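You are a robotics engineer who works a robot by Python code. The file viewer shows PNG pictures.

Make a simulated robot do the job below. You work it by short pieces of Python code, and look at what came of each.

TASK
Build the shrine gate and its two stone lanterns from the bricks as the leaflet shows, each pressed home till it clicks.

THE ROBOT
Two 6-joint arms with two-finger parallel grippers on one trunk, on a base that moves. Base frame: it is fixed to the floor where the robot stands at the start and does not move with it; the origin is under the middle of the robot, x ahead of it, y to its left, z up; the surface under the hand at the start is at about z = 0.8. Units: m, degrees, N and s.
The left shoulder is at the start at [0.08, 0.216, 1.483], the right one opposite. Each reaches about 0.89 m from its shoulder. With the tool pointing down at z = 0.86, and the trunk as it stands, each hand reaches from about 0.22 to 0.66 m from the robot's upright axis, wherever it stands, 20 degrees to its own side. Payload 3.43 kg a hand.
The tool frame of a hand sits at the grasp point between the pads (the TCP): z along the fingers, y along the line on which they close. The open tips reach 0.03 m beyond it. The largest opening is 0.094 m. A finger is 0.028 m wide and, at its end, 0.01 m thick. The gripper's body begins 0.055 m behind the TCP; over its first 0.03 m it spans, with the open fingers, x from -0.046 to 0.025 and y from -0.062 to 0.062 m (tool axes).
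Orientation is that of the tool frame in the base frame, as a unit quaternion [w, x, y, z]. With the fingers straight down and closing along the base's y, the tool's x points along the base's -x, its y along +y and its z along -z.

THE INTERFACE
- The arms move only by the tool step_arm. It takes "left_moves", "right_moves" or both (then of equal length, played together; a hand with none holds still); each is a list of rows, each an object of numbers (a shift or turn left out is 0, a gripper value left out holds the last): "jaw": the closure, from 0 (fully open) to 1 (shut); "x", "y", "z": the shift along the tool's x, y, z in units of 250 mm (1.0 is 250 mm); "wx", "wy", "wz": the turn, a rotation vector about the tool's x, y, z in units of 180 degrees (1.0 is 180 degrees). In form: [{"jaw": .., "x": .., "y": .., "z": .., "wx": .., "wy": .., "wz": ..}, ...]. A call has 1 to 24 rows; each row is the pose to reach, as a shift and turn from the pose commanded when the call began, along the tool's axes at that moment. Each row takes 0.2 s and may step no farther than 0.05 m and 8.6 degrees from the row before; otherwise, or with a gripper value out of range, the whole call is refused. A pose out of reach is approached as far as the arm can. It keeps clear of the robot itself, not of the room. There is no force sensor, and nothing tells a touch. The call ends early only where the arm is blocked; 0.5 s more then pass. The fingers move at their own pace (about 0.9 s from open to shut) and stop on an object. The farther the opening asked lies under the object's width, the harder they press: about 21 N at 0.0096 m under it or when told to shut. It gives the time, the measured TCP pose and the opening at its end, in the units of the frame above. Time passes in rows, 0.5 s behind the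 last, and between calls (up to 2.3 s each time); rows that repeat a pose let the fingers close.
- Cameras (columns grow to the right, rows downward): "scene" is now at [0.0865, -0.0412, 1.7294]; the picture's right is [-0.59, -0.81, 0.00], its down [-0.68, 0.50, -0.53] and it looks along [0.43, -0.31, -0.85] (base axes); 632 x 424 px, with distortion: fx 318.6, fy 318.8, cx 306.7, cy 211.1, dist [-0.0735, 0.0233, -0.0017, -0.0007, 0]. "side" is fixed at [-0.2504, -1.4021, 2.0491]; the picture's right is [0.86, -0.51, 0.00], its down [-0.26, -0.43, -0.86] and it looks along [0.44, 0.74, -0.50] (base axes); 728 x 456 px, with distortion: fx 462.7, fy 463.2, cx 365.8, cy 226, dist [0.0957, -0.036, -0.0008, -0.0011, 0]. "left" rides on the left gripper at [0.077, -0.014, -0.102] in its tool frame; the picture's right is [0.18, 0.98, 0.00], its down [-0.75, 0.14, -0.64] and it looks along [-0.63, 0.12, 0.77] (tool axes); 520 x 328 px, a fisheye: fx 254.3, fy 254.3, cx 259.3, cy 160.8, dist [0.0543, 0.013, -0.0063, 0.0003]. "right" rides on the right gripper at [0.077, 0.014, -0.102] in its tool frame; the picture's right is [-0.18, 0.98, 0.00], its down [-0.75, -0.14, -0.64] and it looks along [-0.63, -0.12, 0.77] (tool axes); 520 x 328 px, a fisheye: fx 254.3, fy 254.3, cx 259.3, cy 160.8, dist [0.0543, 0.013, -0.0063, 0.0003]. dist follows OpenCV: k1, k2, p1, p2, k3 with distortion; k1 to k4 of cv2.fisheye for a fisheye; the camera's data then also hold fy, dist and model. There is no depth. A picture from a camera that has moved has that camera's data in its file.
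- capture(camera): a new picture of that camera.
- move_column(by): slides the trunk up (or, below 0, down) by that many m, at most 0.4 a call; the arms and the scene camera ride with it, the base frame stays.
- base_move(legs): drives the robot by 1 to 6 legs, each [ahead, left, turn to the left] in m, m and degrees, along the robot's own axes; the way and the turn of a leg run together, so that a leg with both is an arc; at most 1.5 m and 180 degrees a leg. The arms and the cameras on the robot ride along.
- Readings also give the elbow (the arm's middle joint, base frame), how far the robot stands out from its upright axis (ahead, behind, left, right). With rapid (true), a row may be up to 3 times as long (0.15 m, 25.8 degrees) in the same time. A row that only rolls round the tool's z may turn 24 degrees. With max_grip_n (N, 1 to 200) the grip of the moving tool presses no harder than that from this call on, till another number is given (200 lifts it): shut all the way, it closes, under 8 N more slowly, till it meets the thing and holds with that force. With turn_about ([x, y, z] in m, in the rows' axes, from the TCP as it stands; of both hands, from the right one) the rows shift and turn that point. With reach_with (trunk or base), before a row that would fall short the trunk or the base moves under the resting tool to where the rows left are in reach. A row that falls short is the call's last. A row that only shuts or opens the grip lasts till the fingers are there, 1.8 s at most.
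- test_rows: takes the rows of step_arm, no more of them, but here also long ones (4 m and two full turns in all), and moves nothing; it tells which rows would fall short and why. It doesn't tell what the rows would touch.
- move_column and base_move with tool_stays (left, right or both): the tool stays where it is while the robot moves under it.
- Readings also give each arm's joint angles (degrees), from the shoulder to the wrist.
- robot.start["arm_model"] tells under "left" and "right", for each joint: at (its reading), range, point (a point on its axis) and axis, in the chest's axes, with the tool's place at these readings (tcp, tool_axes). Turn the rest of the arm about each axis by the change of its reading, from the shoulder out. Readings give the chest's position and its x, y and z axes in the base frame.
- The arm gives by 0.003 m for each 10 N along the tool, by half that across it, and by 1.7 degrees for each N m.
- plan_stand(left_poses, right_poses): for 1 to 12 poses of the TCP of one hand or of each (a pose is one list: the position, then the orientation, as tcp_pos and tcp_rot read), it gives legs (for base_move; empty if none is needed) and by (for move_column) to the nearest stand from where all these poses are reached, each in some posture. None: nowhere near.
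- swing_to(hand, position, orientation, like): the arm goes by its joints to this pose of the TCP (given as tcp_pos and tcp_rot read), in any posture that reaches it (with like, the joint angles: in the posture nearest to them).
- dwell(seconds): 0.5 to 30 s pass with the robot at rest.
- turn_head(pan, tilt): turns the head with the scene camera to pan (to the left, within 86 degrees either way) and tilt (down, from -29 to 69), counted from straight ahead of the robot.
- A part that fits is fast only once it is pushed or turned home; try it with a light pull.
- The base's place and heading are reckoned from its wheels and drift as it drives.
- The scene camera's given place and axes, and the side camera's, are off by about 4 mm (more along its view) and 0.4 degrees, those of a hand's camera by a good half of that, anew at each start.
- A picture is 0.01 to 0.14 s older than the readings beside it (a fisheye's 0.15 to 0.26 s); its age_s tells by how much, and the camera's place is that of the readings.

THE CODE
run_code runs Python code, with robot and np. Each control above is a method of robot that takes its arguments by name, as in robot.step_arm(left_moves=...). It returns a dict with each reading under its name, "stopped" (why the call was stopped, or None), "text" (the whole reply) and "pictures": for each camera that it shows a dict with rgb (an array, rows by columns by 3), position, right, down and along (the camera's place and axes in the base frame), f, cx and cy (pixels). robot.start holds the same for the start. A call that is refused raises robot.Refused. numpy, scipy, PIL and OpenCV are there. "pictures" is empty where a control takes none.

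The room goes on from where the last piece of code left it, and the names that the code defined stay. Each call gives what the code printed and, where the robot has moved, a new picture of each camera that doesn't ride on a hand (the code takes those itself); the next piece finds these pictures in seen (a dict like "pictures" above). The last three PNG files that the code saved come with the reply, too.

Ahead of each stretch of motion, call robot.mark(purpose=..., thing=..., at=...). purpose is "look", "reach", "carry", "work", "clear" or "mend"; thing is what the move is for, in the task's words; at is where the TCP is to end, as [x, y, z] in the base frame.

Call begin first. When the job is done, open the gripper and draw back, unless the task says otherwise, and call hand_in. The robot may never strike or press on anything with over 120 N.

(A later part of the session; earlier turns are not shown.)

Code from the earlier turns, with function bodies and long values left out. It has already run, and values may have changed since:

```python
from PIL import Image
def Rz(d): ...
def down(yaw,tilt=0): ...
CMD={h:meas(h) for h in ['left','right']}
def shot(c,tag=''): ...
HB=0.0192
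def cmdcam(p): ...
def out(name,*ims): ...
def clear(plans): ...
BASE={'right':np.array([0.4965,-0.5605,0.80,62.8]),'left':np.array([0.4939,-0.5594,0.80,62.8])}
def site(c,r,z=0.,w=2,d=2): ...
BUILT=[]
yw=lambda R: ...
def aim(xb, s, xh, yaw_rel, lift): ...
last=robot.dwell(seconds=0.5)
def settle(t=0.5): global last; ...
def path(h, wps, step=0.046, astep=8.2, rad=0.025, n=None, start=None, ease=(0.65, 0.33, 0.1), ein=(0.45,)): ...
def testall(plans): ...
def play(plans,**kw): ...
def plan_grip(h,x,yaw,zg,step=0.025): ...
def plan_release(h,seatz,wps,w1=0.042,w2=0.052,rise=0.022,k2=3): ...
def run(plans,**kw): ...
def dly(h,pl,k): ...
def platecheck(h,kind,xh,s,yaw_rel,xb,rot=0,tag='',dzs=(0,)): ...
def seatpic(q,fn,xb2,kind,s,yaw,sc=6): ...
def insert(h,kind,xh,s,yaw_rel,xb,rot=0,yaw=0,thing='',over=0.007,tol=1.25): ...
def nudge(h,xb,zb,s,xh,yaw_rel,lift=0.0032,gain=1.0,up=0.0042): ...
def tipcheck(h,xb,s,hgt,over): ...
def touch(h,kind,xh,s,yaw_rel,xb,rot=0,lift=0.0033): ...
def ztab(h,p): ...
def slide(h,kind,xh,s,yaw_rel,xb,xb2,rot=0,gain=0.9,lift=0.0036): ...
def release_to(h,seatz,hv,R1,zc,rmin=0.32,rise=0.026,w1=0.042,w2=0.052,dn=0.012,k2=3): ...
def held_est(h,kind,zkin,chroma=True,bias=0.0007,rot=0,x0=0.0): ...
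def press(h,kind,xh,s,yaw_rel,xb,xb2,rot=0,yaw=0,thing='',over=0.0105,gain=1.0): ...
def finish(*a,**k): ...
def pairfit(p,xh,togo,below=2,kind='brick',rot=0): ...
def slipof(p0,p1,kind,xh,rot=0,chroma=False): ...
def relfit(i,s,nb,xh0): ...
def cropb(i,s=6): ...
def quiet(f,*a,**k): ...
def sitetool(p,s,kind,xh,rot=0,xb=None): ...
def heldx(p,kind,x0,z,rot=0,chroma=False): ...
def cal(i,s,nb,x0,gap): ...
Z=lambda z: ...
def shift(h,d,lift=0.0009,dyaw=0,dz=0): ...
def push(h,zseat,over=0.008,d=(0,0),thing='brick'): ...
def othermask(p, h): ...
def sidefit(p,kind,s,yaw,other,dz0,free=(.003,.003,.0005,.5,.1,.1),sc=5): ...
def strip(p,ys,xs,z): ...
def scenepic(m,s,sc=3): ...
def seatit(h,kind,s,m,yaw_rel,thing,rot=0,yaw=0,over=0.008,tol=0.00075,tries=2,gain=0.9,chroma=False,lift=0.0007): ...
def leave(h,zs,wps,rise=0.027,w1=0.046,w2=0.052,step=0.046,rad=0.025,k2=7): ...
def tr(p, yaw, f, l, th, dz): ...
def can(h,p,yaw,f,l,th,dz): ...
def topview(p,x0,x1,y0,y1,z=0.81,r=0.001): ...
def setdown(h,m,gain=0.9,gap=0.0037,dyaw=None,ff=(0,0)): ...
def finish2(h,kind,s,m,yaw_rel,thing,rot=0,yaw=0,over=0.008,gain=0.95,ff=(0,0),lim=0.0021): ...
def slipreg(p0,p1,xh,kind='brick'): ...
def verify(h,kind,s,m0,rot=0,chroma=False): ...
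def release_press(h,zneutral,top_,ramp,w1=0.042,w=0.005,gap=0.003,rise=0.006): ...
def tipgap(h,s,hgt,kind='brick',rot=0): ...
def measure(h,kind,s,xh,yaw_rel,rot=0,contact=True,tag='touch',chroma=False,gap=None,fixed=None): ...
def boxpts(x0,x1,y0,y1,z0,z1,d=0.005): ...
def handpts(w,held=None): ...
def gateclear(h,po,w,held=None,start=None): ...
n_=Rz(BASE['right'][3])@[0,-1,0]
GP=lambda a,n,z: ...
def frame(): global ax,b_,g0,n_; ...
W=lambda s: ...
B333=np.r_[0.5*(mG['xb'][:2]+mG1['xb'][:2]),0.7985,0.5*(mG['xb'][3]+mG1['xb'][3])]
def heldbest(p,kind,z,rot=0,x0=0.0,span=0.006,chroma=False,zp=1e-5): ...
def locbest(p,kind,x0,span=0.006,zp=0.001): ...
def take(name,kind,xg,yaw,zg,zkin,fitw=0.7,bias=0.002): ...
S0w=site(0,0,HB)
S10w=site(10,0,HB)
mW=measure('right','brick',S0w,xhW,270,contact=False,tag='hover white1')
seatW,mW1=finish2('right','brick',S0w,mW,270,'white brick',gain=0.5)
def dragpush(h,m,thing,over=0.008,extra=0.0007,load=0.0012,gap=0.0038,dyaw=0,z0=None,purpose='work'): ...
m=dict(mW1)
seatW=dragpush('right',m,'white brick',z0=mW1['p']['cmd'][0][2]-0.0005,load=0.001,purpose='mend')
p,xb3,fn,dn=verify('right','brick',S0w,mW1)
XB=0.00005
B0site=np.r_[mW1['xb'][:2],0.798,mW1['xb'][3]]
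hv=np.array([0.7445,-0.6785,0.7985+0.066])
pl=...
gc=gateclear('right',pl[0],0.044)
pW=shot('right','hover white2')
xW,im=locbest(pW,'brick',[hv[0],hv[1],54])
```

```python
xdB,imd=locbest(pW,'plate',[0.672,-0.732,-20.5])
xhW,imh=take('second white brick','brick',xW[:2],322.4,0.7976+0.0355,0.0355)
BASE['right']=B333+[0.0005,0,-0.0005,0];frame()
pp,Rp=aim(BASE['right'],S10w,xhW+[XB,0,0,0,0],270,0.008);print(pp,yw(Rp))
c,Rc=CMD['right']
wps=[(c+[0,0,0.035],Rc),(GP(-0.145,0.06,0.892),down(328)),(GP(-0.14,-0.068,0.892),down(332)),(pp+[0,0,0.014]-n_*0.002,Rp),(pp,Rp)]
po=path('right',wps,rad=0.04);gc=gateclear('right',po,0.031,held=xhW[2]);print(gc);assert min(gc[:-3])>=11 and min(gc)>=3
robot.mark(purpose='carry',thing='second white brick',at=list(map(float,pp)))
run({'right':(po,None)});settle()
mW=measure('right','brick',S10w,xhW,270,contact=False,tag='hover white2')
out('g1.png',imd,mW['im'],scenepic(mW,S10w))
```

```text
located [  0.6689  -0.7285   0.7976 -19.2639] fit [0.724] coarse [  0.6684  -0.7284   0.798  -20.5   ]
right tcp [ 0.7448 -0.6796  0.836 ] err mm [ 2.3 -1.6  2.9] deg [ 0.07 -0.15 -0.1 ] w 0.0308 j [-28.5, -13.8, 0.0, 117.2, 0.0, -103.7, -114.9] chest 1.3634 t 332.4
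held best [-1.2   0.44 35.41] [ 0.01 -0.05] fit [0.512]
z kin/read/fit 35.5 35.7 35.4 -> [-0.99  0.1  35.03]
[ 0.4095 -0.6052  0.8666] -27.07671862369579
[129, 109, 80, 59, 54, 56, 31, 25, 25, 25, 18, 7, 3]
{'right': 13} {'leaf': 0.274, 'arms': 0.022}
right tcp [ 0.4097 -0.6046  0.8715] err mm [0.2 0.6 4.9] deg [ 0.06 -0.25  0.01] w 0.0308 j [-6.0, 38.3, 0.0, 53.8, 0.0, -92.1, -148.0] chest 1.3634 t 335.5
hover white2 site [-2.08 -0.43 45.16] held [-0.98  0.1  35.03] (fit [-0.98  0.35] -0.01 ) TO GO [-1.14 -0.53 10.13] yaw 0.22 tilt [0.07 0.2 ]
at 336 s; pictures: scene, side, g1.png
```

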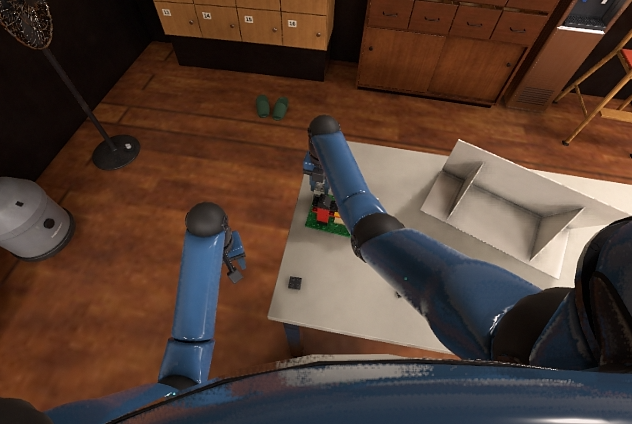

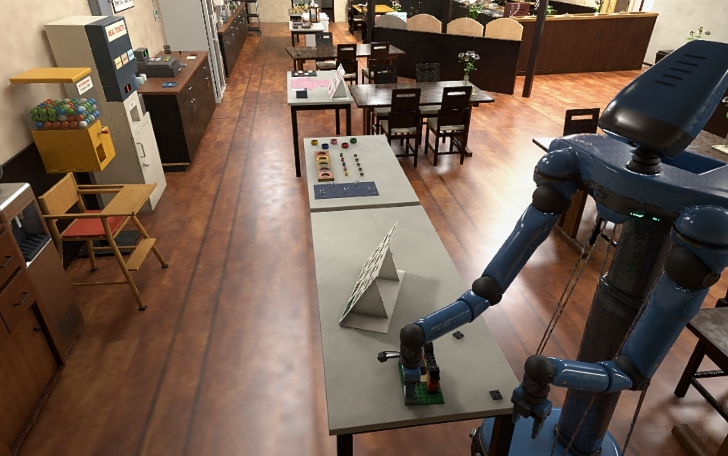

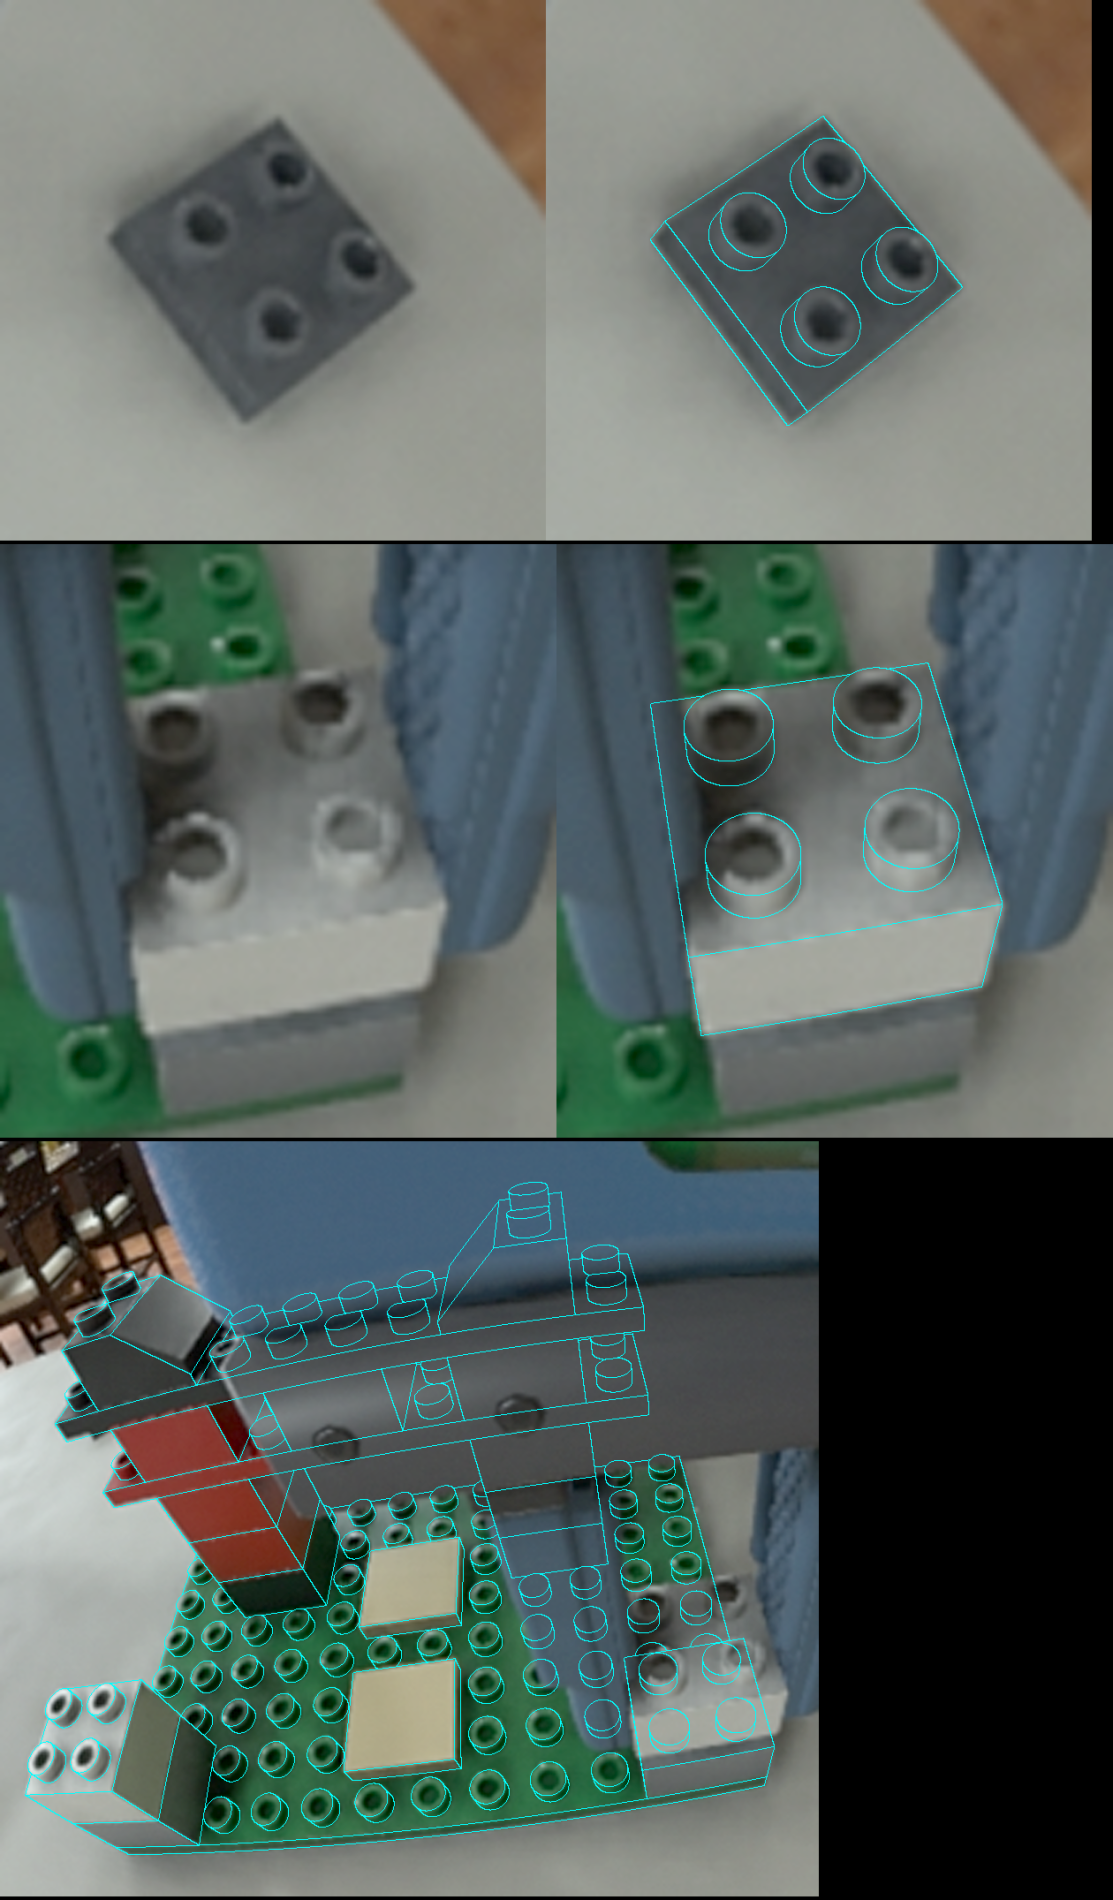

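```python
def finish2(h,kind,s,m,yaw_rel,thing,rot=0,yaw=0,over=0.008,gain=0.95,ff=(0,0),lim=0.0021,gap=0.0031):
    setdown(h,m,gain=gain,ff=ff,gap=gap)
    m1=measure(h,kind,s,m['xh'],yaw_rel,rot,contact=True,tag='touch')
    if np.linalg.norm(m1['tg'][:2])>lim or abs(m1['xh'][2]-m['xh'][2])>0.0022: print('NOT PRESSED');out('g1.png',m1['im']);return None,m1
    seat=dragpush(h,m1,thing,over=over,gap=gap+0.0002,load=0.0008+max(0,min(0.001,m1['xh'][2]-m['xh'][2])))
    p,xb3,fn,dn=verify(h,kind,s,m1,rot)
    out('g1.png',seatpic(cmdcam(p),fn,xb3,kind,s,yaw));return seat,m1
seatW,mW1=finish2('right','brick',S10w,mW,270,'second white brick',gain=0.6)
```

```text
right tcp [ 0.4117 -0.6062  0.8652] err mm [ 1.8 -0.4  5.6] deg [ 0.08 -0.14 -0.21] w 0.0308 j [-6.2, 38.4, 0.0, 52.4, -0.1, -90.9, -147.8] chest 1.3651 t 337.2
touch site [ 0.03  0.91 39.45] held [-1.12  0.1  35.25] (fit [-1.12  0.39] -0.05 ) TO GO [1.1  0.81 4.2 ] yaw 0.22 tilt [-0.03  0.17]
right tcp [ 0.411  -0.607   0.8632] err mm [ 1.7 -2.4 14.9] deg [-0.06  0.25 -0.32] w 0.0309 j [-6.0, 39.1, 0.0, 50.7, 0.0, -89.6, -147.9] chest 1.3635 t 339.3
slip by the studs 0.4 mm (match 0.96)
hand down by picture 0.8, by reading 2.0; PART DOWN 0.4 mm; sideways [-0.13 -0.07]
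at 339 s; pictures: scene, side, g1.png
```

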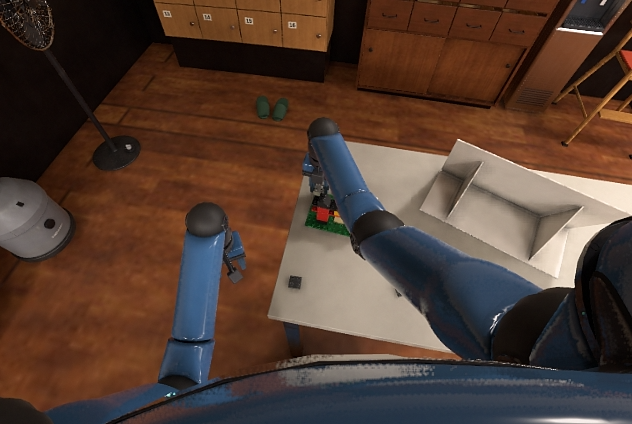

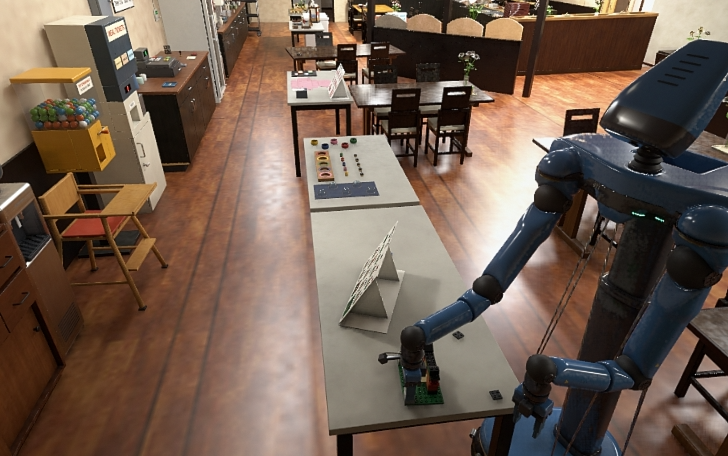

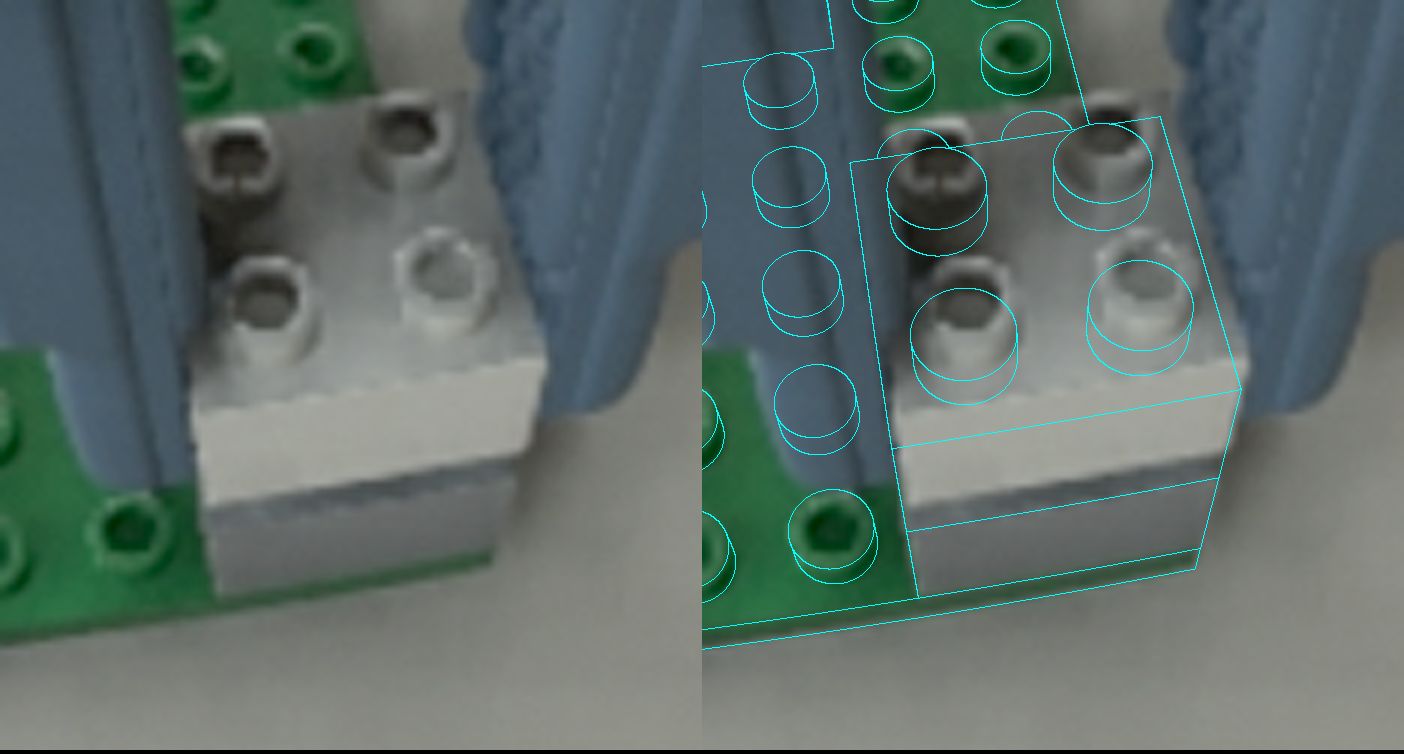

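```python
m=dict(mW1);m['tg']=np.array([0.00036,0.00027,0.004])
seatW=dragpush('right',m,'second white brick',z0=0.8612,load=0.0008,extra=0.0009,gap=0.0045,purpose='mend')
p,xb3,fn,dn=verify('right','brick',S10w,mW1)
out('g1.png',seatpic(cmdcam(p),fn,xb3,'brick',S10w,0))
```

```text
right tcp [ 0.41   -0.6058  0.8611] err mm [ 0.9 -1.6 12.4] deg [ 0.    0.   -0.32] w 0.0308 j [-5.9, 39.3, 0.0, 49.7, 0.0, -89.1, -148.0] chest 1.3634 t 341.4
slip by the studs 0.5 mm (match 0.96)
hand down by picture 4.8, by reading 4.1; PART DOWN 4.3 mm; sideways [-0.95 -0.62]
at 341 s; pictures: scene, side, g1.png
```

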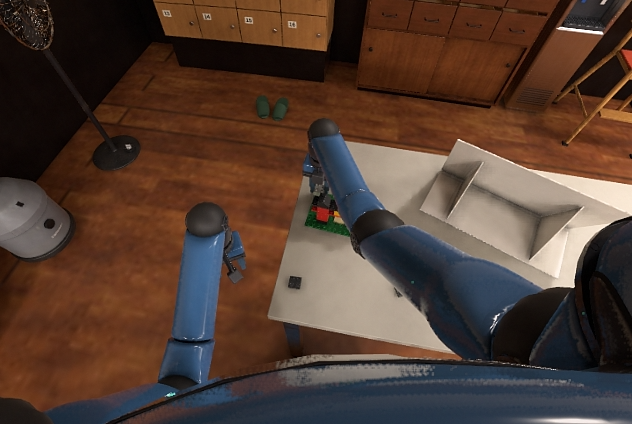

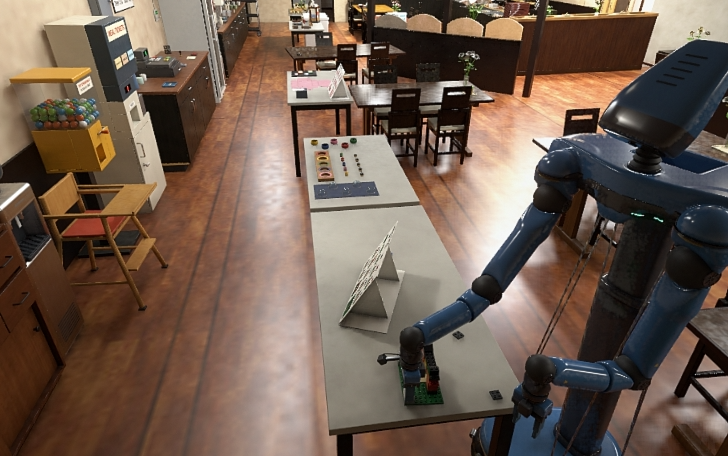

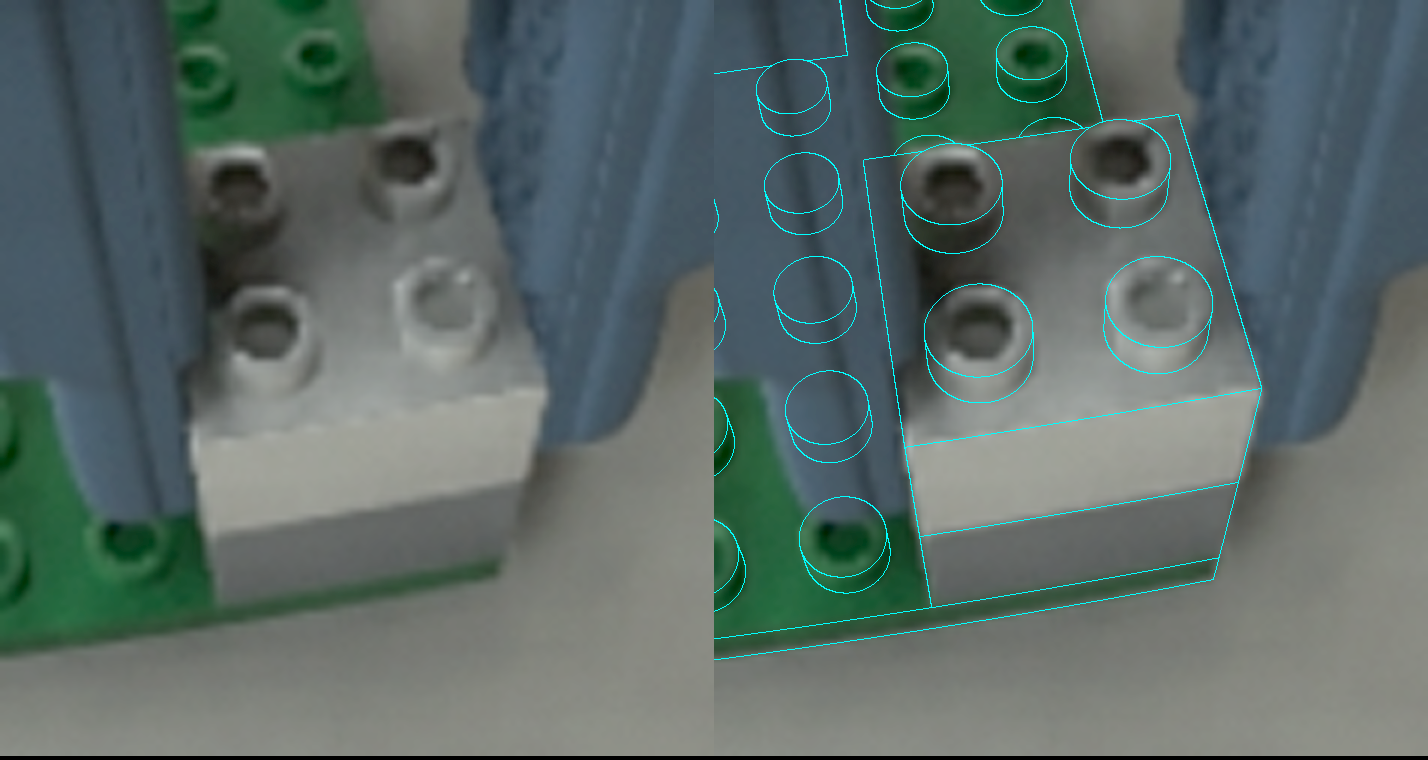

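```python
from PIL import Image
ps=shot('scene');pd=shot('side')
Image.fromarray(ps['rgb']).resize((632*2,424*2),Image.LANCZOS).save('s1.png')
Image.fromarray(pd['rgb']).resize((728*2,456*2),Image.LANCZOS).save('s2.png')
pr=shot('right');Image.fromarray(pr['rgb']).resize((520*2,328*2),Image.LANCZOS).save('s3.png')
```

```text
at 341 s; pictures: s1.png, s2.png, s3.png
```

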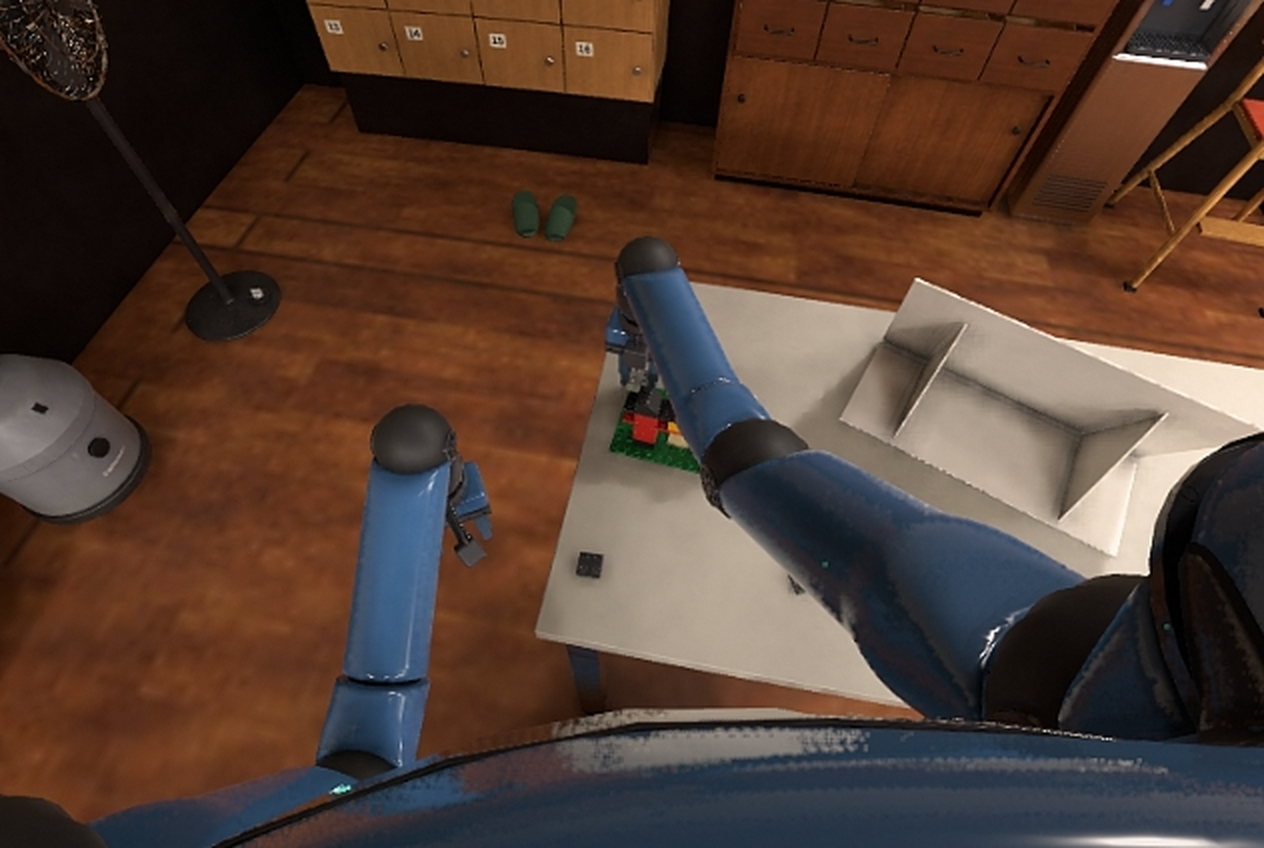

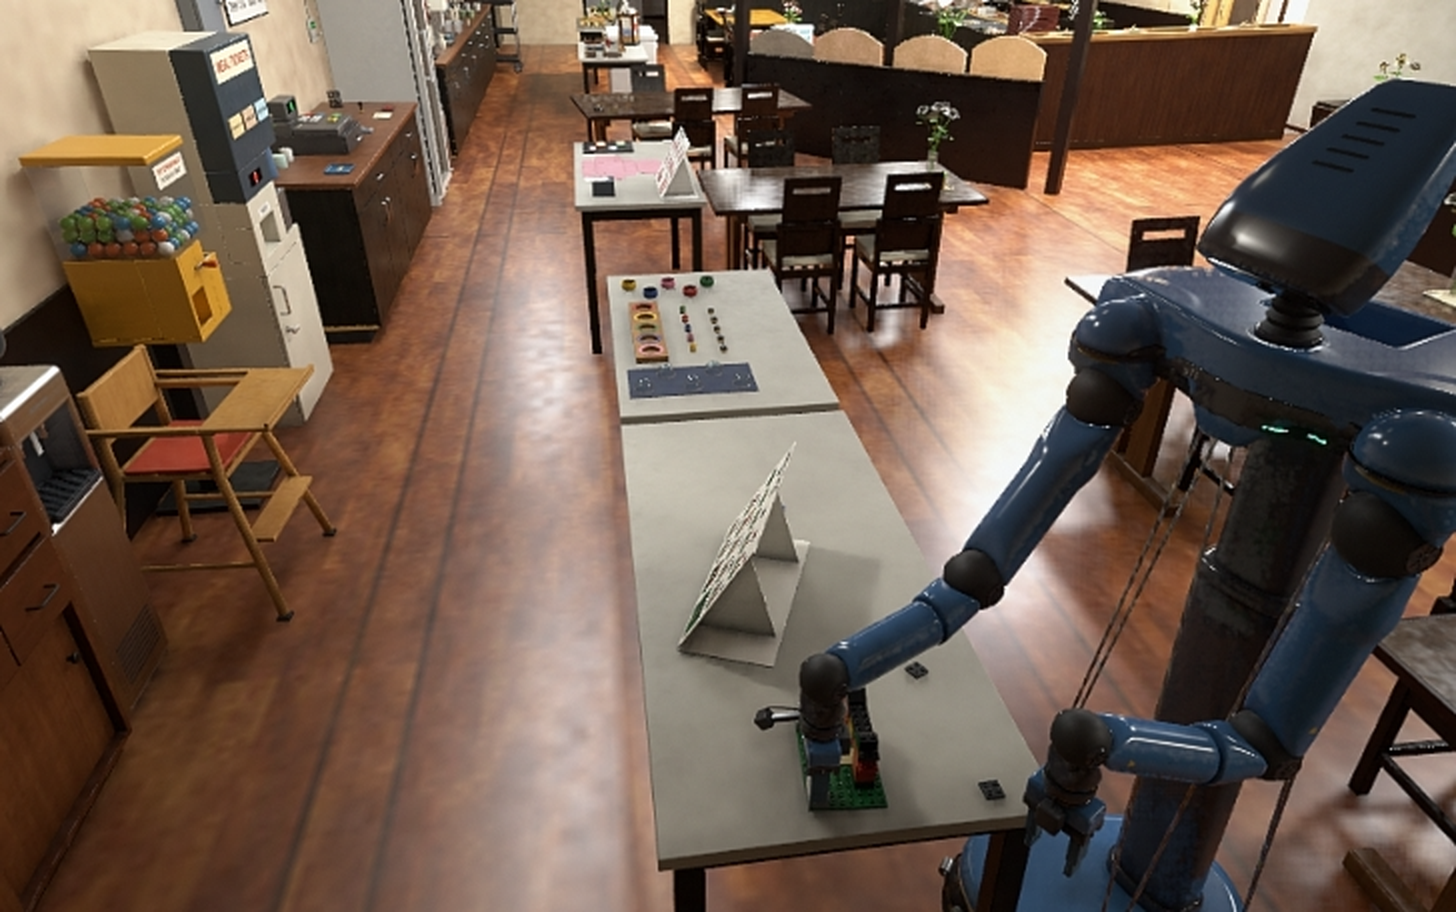

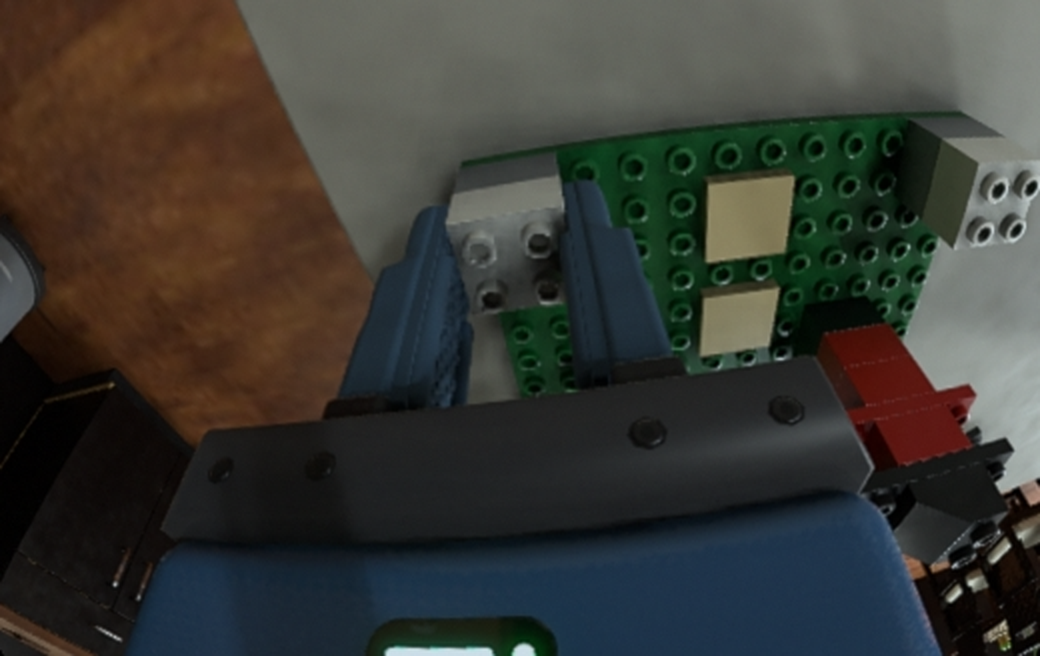

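```python
BUILT.append(('brick',S10w,0))
frame()
yB=xdB[3]+360
def mk():
    wps=[(GP(-0.135,-0.068,0.893),down(335)),(GP(-0.145,0.06,0.893),down(338)),(np.r_[xdB[:2],0.866],down(yB))]
    return leave('right',seatW[2]+0.001,wps,rise=0.028,w1=0.044)
po,ja=mk()
for p_,R_ in po: print(np.round(p_,3),round(yw(R_),1))
print(gateclear('right',po,0.046))
print(clear({'right':po}))
print(testall({'right':(po,ja)}))
```

```text
[ 0.409 -0.604  0.858] -26.9
[ 0.409 -0.604  0.858] -26.9
[ 0.409 -0.604  0.858] -26.9
[ 0.409 -0.604  0.872] -26.9
[ 0.409 -0.604  0.886] -26.9
[ 0.404 -0.626  0.889] -26.1
[ 0.409 -0.668  0.893] -24.7
[ 0.448 -0.692  0.893] -23.6
[ 0.487 -0.716  0.893] -22.5
[ 0.53  -0.727  0.889] -21.6
[ 0.575 -0.728  0.882] -20.8
[ 0.62  -0.728  0.874] -20.1
[ 0.65  -0.728  0.869] -19.6
[ 0.664 -0.729  0.867] -19.3
[ 0.669 -0.729  0.866] -19.3
[6, 6, 6, 6, 6, 9, 12, 13, 16, 23, 51, 52, 62, 77, 86]
{'leaf': 0.273, 'arms': -0.001}
every row is in reach
at 341 s; pictures: scene, side
```

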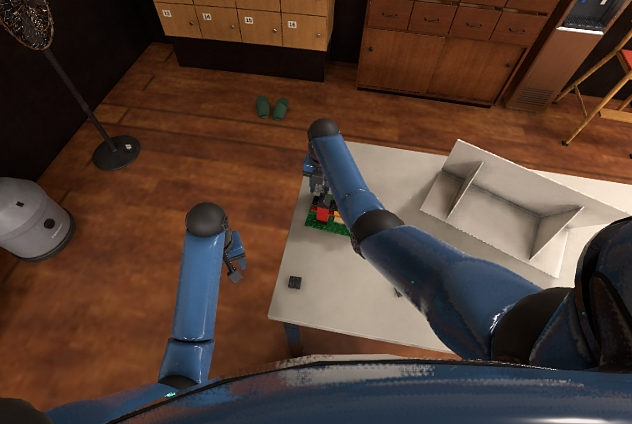

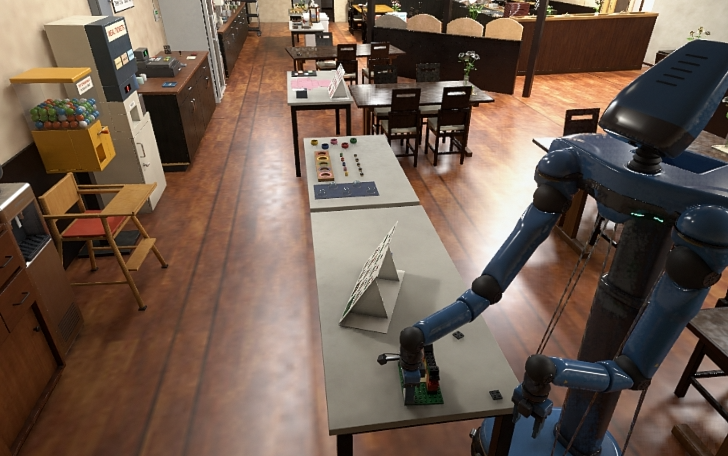

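```python
pl=path('left',[(np.array([0.63,-0.945,0.888]),CMD['left'][1])],step=0.018)
pl=[CMD['left']]*4+pl
print(len(pl),clear({'right':po,'left':pl}))
po1,ja1=po[:5],ja[:5]
robot.mark(purpose='reach',thing='dark gray plate (lantern roof)',at=[float(xdB[0]),float(xdB[1]),0.866])
r=run({'right':(po,ja),'left':(pl,None)})
settle()
ZT=0.7976
p=shot('right','darkB hover')
xdB2,im=locbest(p,'plate',[xdB[0],xdB[1],xdB[3]])
out('g1.png',im)
Image.fromarray(p['rgb']).resize((1040,656),Image.LANCZOS).save('s3.png')
print(last['right_tcp_pos'],CMD['right'][0],last['right_joint angles'],last['right_grip_width'])
```

```text
10 {'leaf': 0.273, 'arms': 0.059}
{'right': 15, 'left': 10} {'leaf': 0.273, 'arms': 0.059}
right tcp [ 0.6689 -0.7293  0.8663] err mm [-0.  -0.8  0.3] deg [ 0.04  0.23 -0.19] w 0.0516 j [-30.2, 1.1, 0.0, 108.3, -0.2, -109.2, -131.5] chest 1.3637 t 345.0
left tcp [ 0.6284 -0.9467  0.8869] err mm [-1.6 -1.7 -1.1] deg [-0.23 -0.02  0.06] w 0.0515 j [-5.8, 0.4, 0.0, 112.7, -0.2, -113.1, 16.6] chest 1.3637 t 345.0
located [  0.6716  -0.73     0.7981 -19.4513] fit [0.765] coarse [  0.6713  -0.7297   0.7976 -19.2639]
[0.6689, -0.7293, 0.8663] [ 0.6689 -0.7285  0.866 ] [-30.2, 1.1, 0.0, 108.2, -0.2, -109.3, -131.6] 0.0516
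at 346 s; pictures: scene, side, g1.png, s3.png
```

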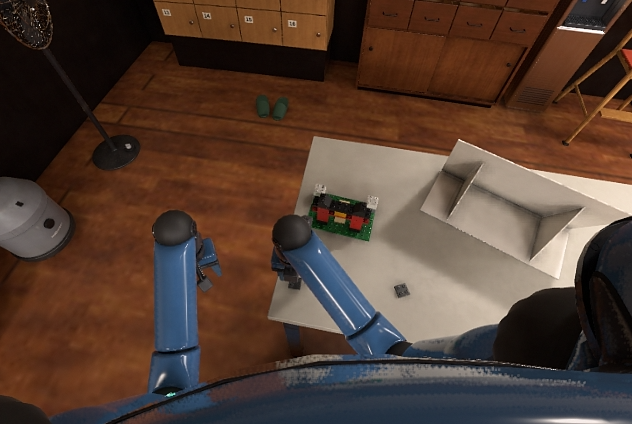

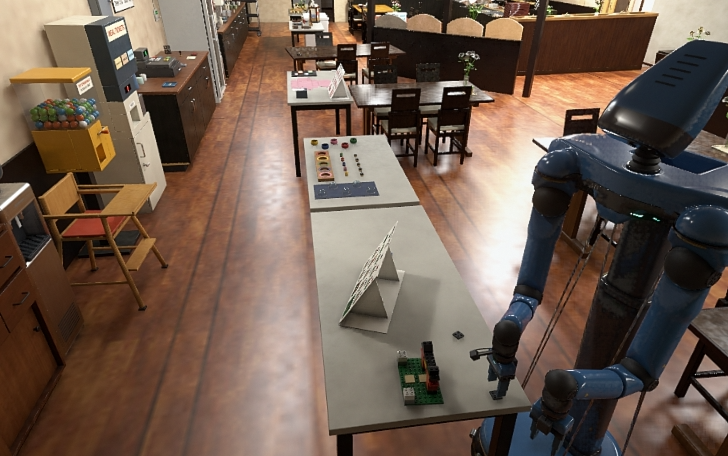

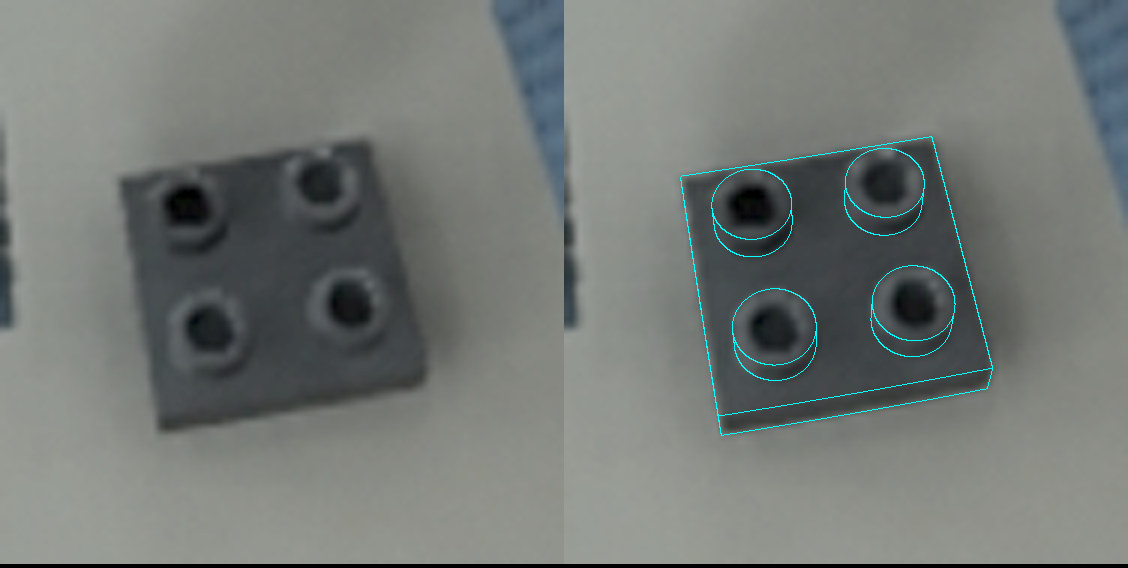

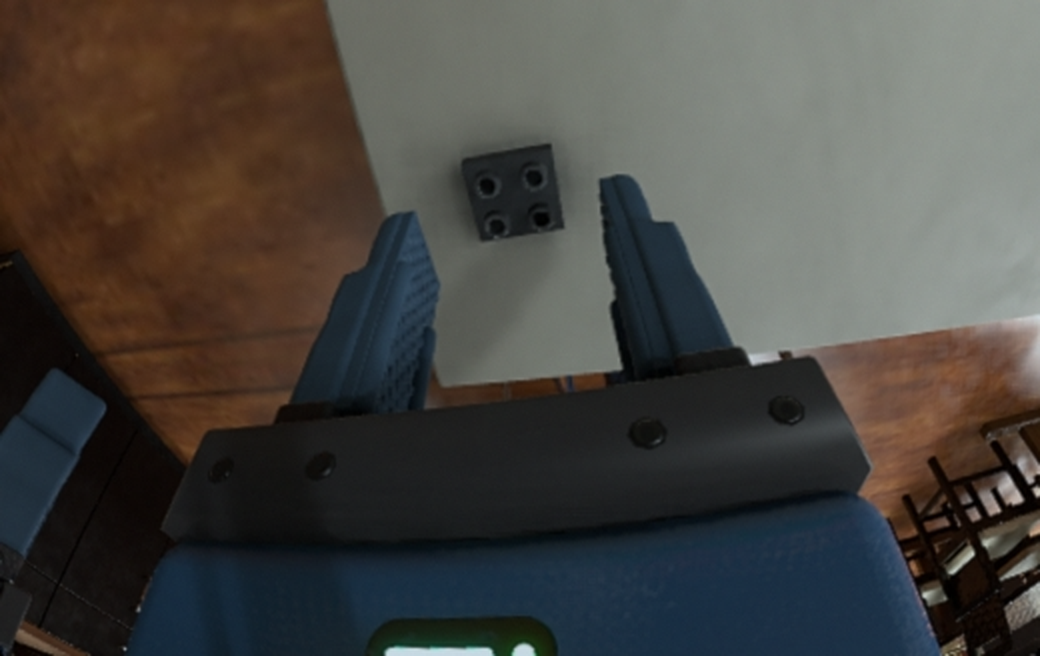

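```python
xhP,im=take('dark gray plate (lantern roof)','plate',xdB2[:2],xdB2[3]+360,0.7977+0.0316,0.0316)
out('g1.png',im)
print(last['right_grip_width'])
ps=shot('scene');Image.fromarray(ps['rgb'][170:260,285:400]).resize((115*8,90*8),Image.LANCZOS).save('s1.png')
pd=shot('side');Image.fromarray(pd['rgb'][330:420,380:470]).resize((90*8,90*8),Image.LANCZOS).save('s2.png')
```

```text
right tcp [ 0.6734 -0.7339  0.8303] err mm [ 1.8 -3.9  1. ] deg [ 0.04  0.23 -0.  ] w 0.031 j [-31.0, -0.2, 0.0, 103.1, -0.2, -102.9, -130.8] chest 1.3637 t 348.2
held best [ 2.13  0.21 31.86] [ 0.26 -0.02] fit [0.624]
z kin/read/fit 31.6 30.0 31.9 -> [ 2.85  0.1  30.56]
0.031
at 348 s; pictures: scene, side, g1.png, s1.png, s2.png
```

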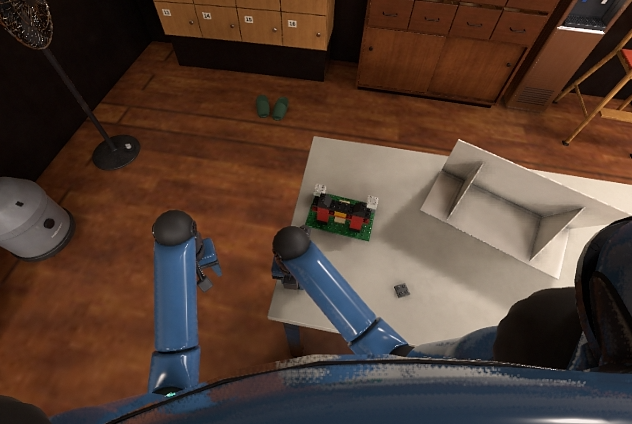

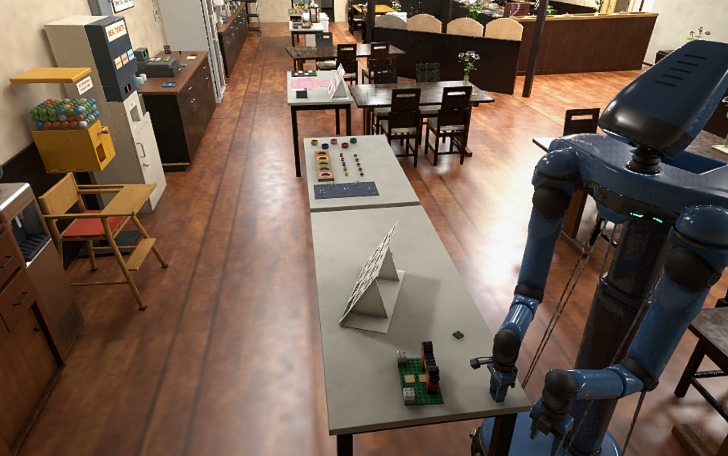

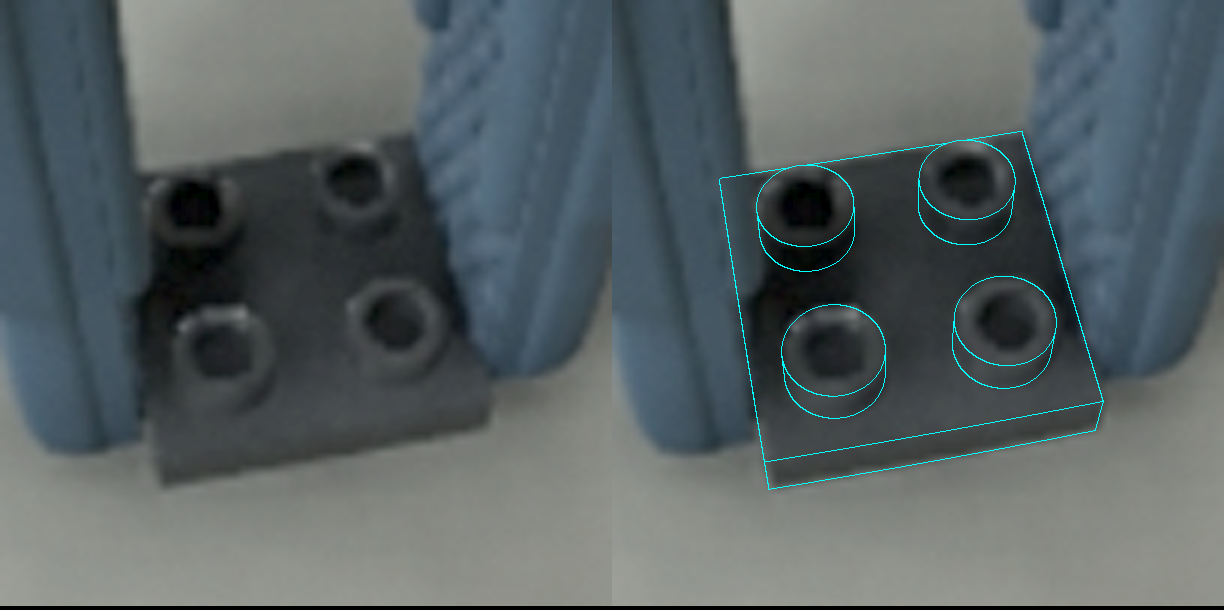

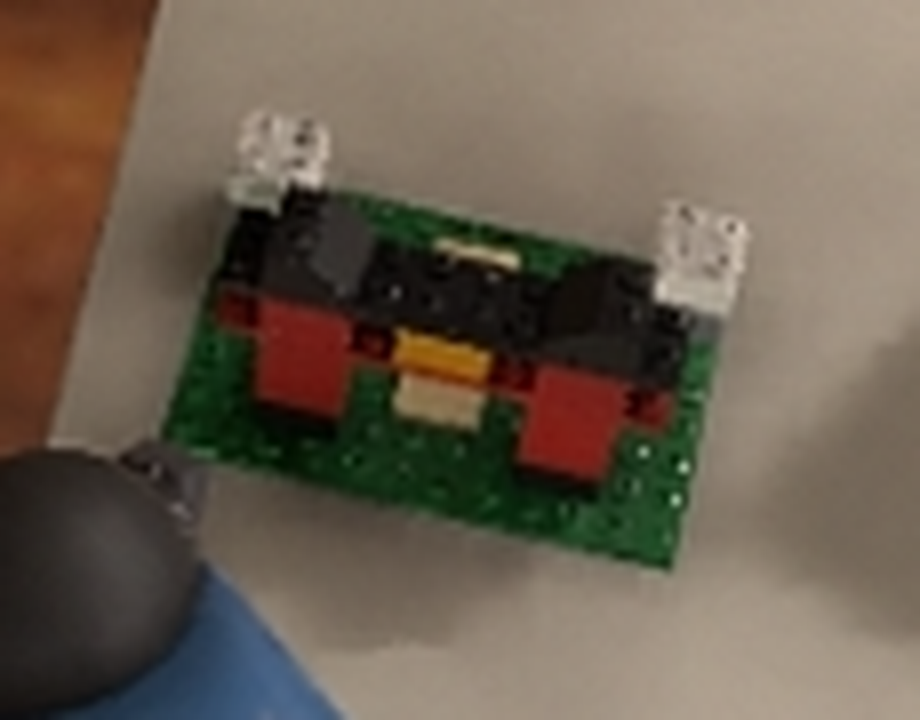

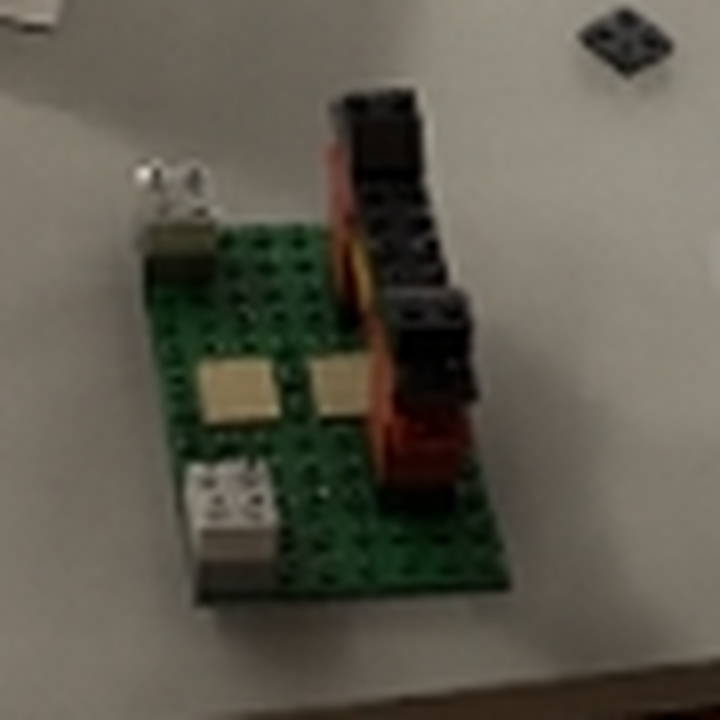

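```python
S10p=site(10,0,2*HB);S0p=site(0,0,2*HB)
print(mW1['xb'])
tp,tR=aim(BASE['right'],S10p,xhP+[XB,0,0,0,0],270,0.008)
c,Rc=CMD['right']
wps=[(c+[0,0,0.035],Rc),(GP(-0.145,0.06,0.892),down(338)),(GP(-0.137,-0.07,0.895),down(335)),(np.r_[tp[:2],0.895],tR),(tp,tR)]
po=path('right',wps,rad=0.022)
for p_,R_ in po: print(np.round(p_,3),round(yw(R_),1))
print(gateclear('right',po,0.031,held=('plate',xhP)) if False else '')
print(clear({'right':po}));print(testall({'right':(po,None)}))
```

```text
[ 0.4891 -0.555   0.7946 63.332  -0.0349  0.1673]
[ 0.671 -0.73   0.85 ] -19.5
[ 0.636 -0.729  0.87 ] -20.0
[ 0.591 -0.729  0.878] -20.7
[ 0.546 -0.728  0.885] -21.4
[ 0.501 -0.724  0.892] -22.1
[ 0.462 -0.701  0.893] -23.2
[ 0.422 -0.678  0.894] -24.2
[ 0.399 -0.646  0.895] -25.6
[ 0.409 -0.618  0.895] -26.7
[ 0.413 -0.608  0.886] -27.1
[ 0.413 -0.607  0.881] -27.1

{'leaf': 0.277, 'arms': 0.059}
every row is in reach
at 348 s; pictures: scene, side
```

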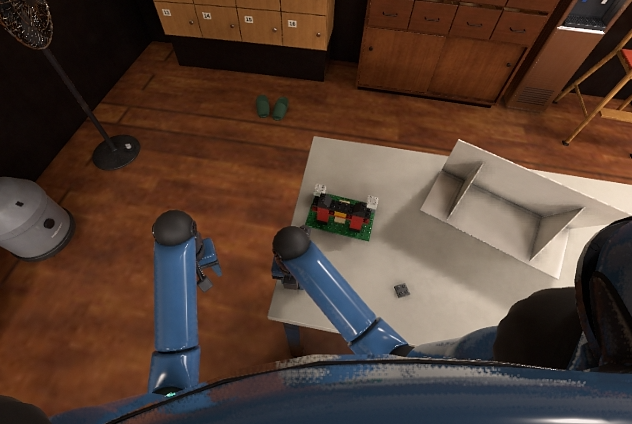

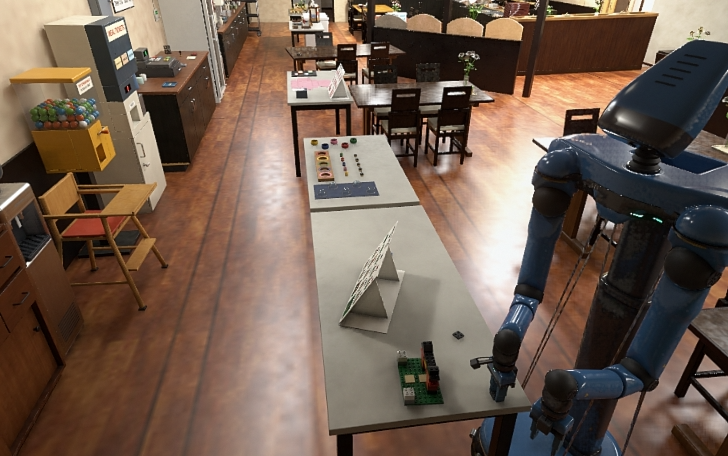

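```python
print(mW1['xh'],gateclear('right',po,0.031,held=0.0315))
assert min(gateclear('right',po,0.031,held=0.0315)[:-1])>=7
robot.mark(purpose='carry',thing='dark gray plate (lantern roof)',at=list(map(float,tp)))
r=run({'right':(po,None)})
settle()
mP=measure('right','plate',S10p,xhP,270,contact=False,tag='hover')
out('g1.png',mP['im']);out('g2.png',scenepic(mP,S10p))
print(last['right_tcp_pos'],CMD['right'][0],last['right_grip_width'],mP['xb'])
```

```text
[-0.0011  0.0001  0.0353 -0.054  -0.0218] [84, 66, 52, 54, 35, 25, 22, 18, 16, 7, 2]
{'right': 11} {'leaf': 0.277, 'arms': 0.059}
right tcp [ 0.4151 -0.606   0.8821] err mm [2.2 0.9 0.7] deg [ 0.11 -0.03  0.25] w 0.031 j [-6.3, 36.8, 0.0, 58.3, -0.1, -95.2, -148.0] chest 1.3637 t 350.9
hover site [ 5.92 -1.26 37.07] held [ 2.91  0.1  30.56] (fit [2.91 0.42] 0.01 ) TO GO [ 2.96 -1.36  6.51] yaw -0.17 tilt [0.04 0.28]
[0.4151, -0.6061, 0.8823] [ 0.4129 -0.6069  0.8814] 0.031 [ 0.4863 -0.5562  0.7995 62.7582  0.0399  0.2768]
at 351 s; pictures: scene, side, g1.png, g2.png
```

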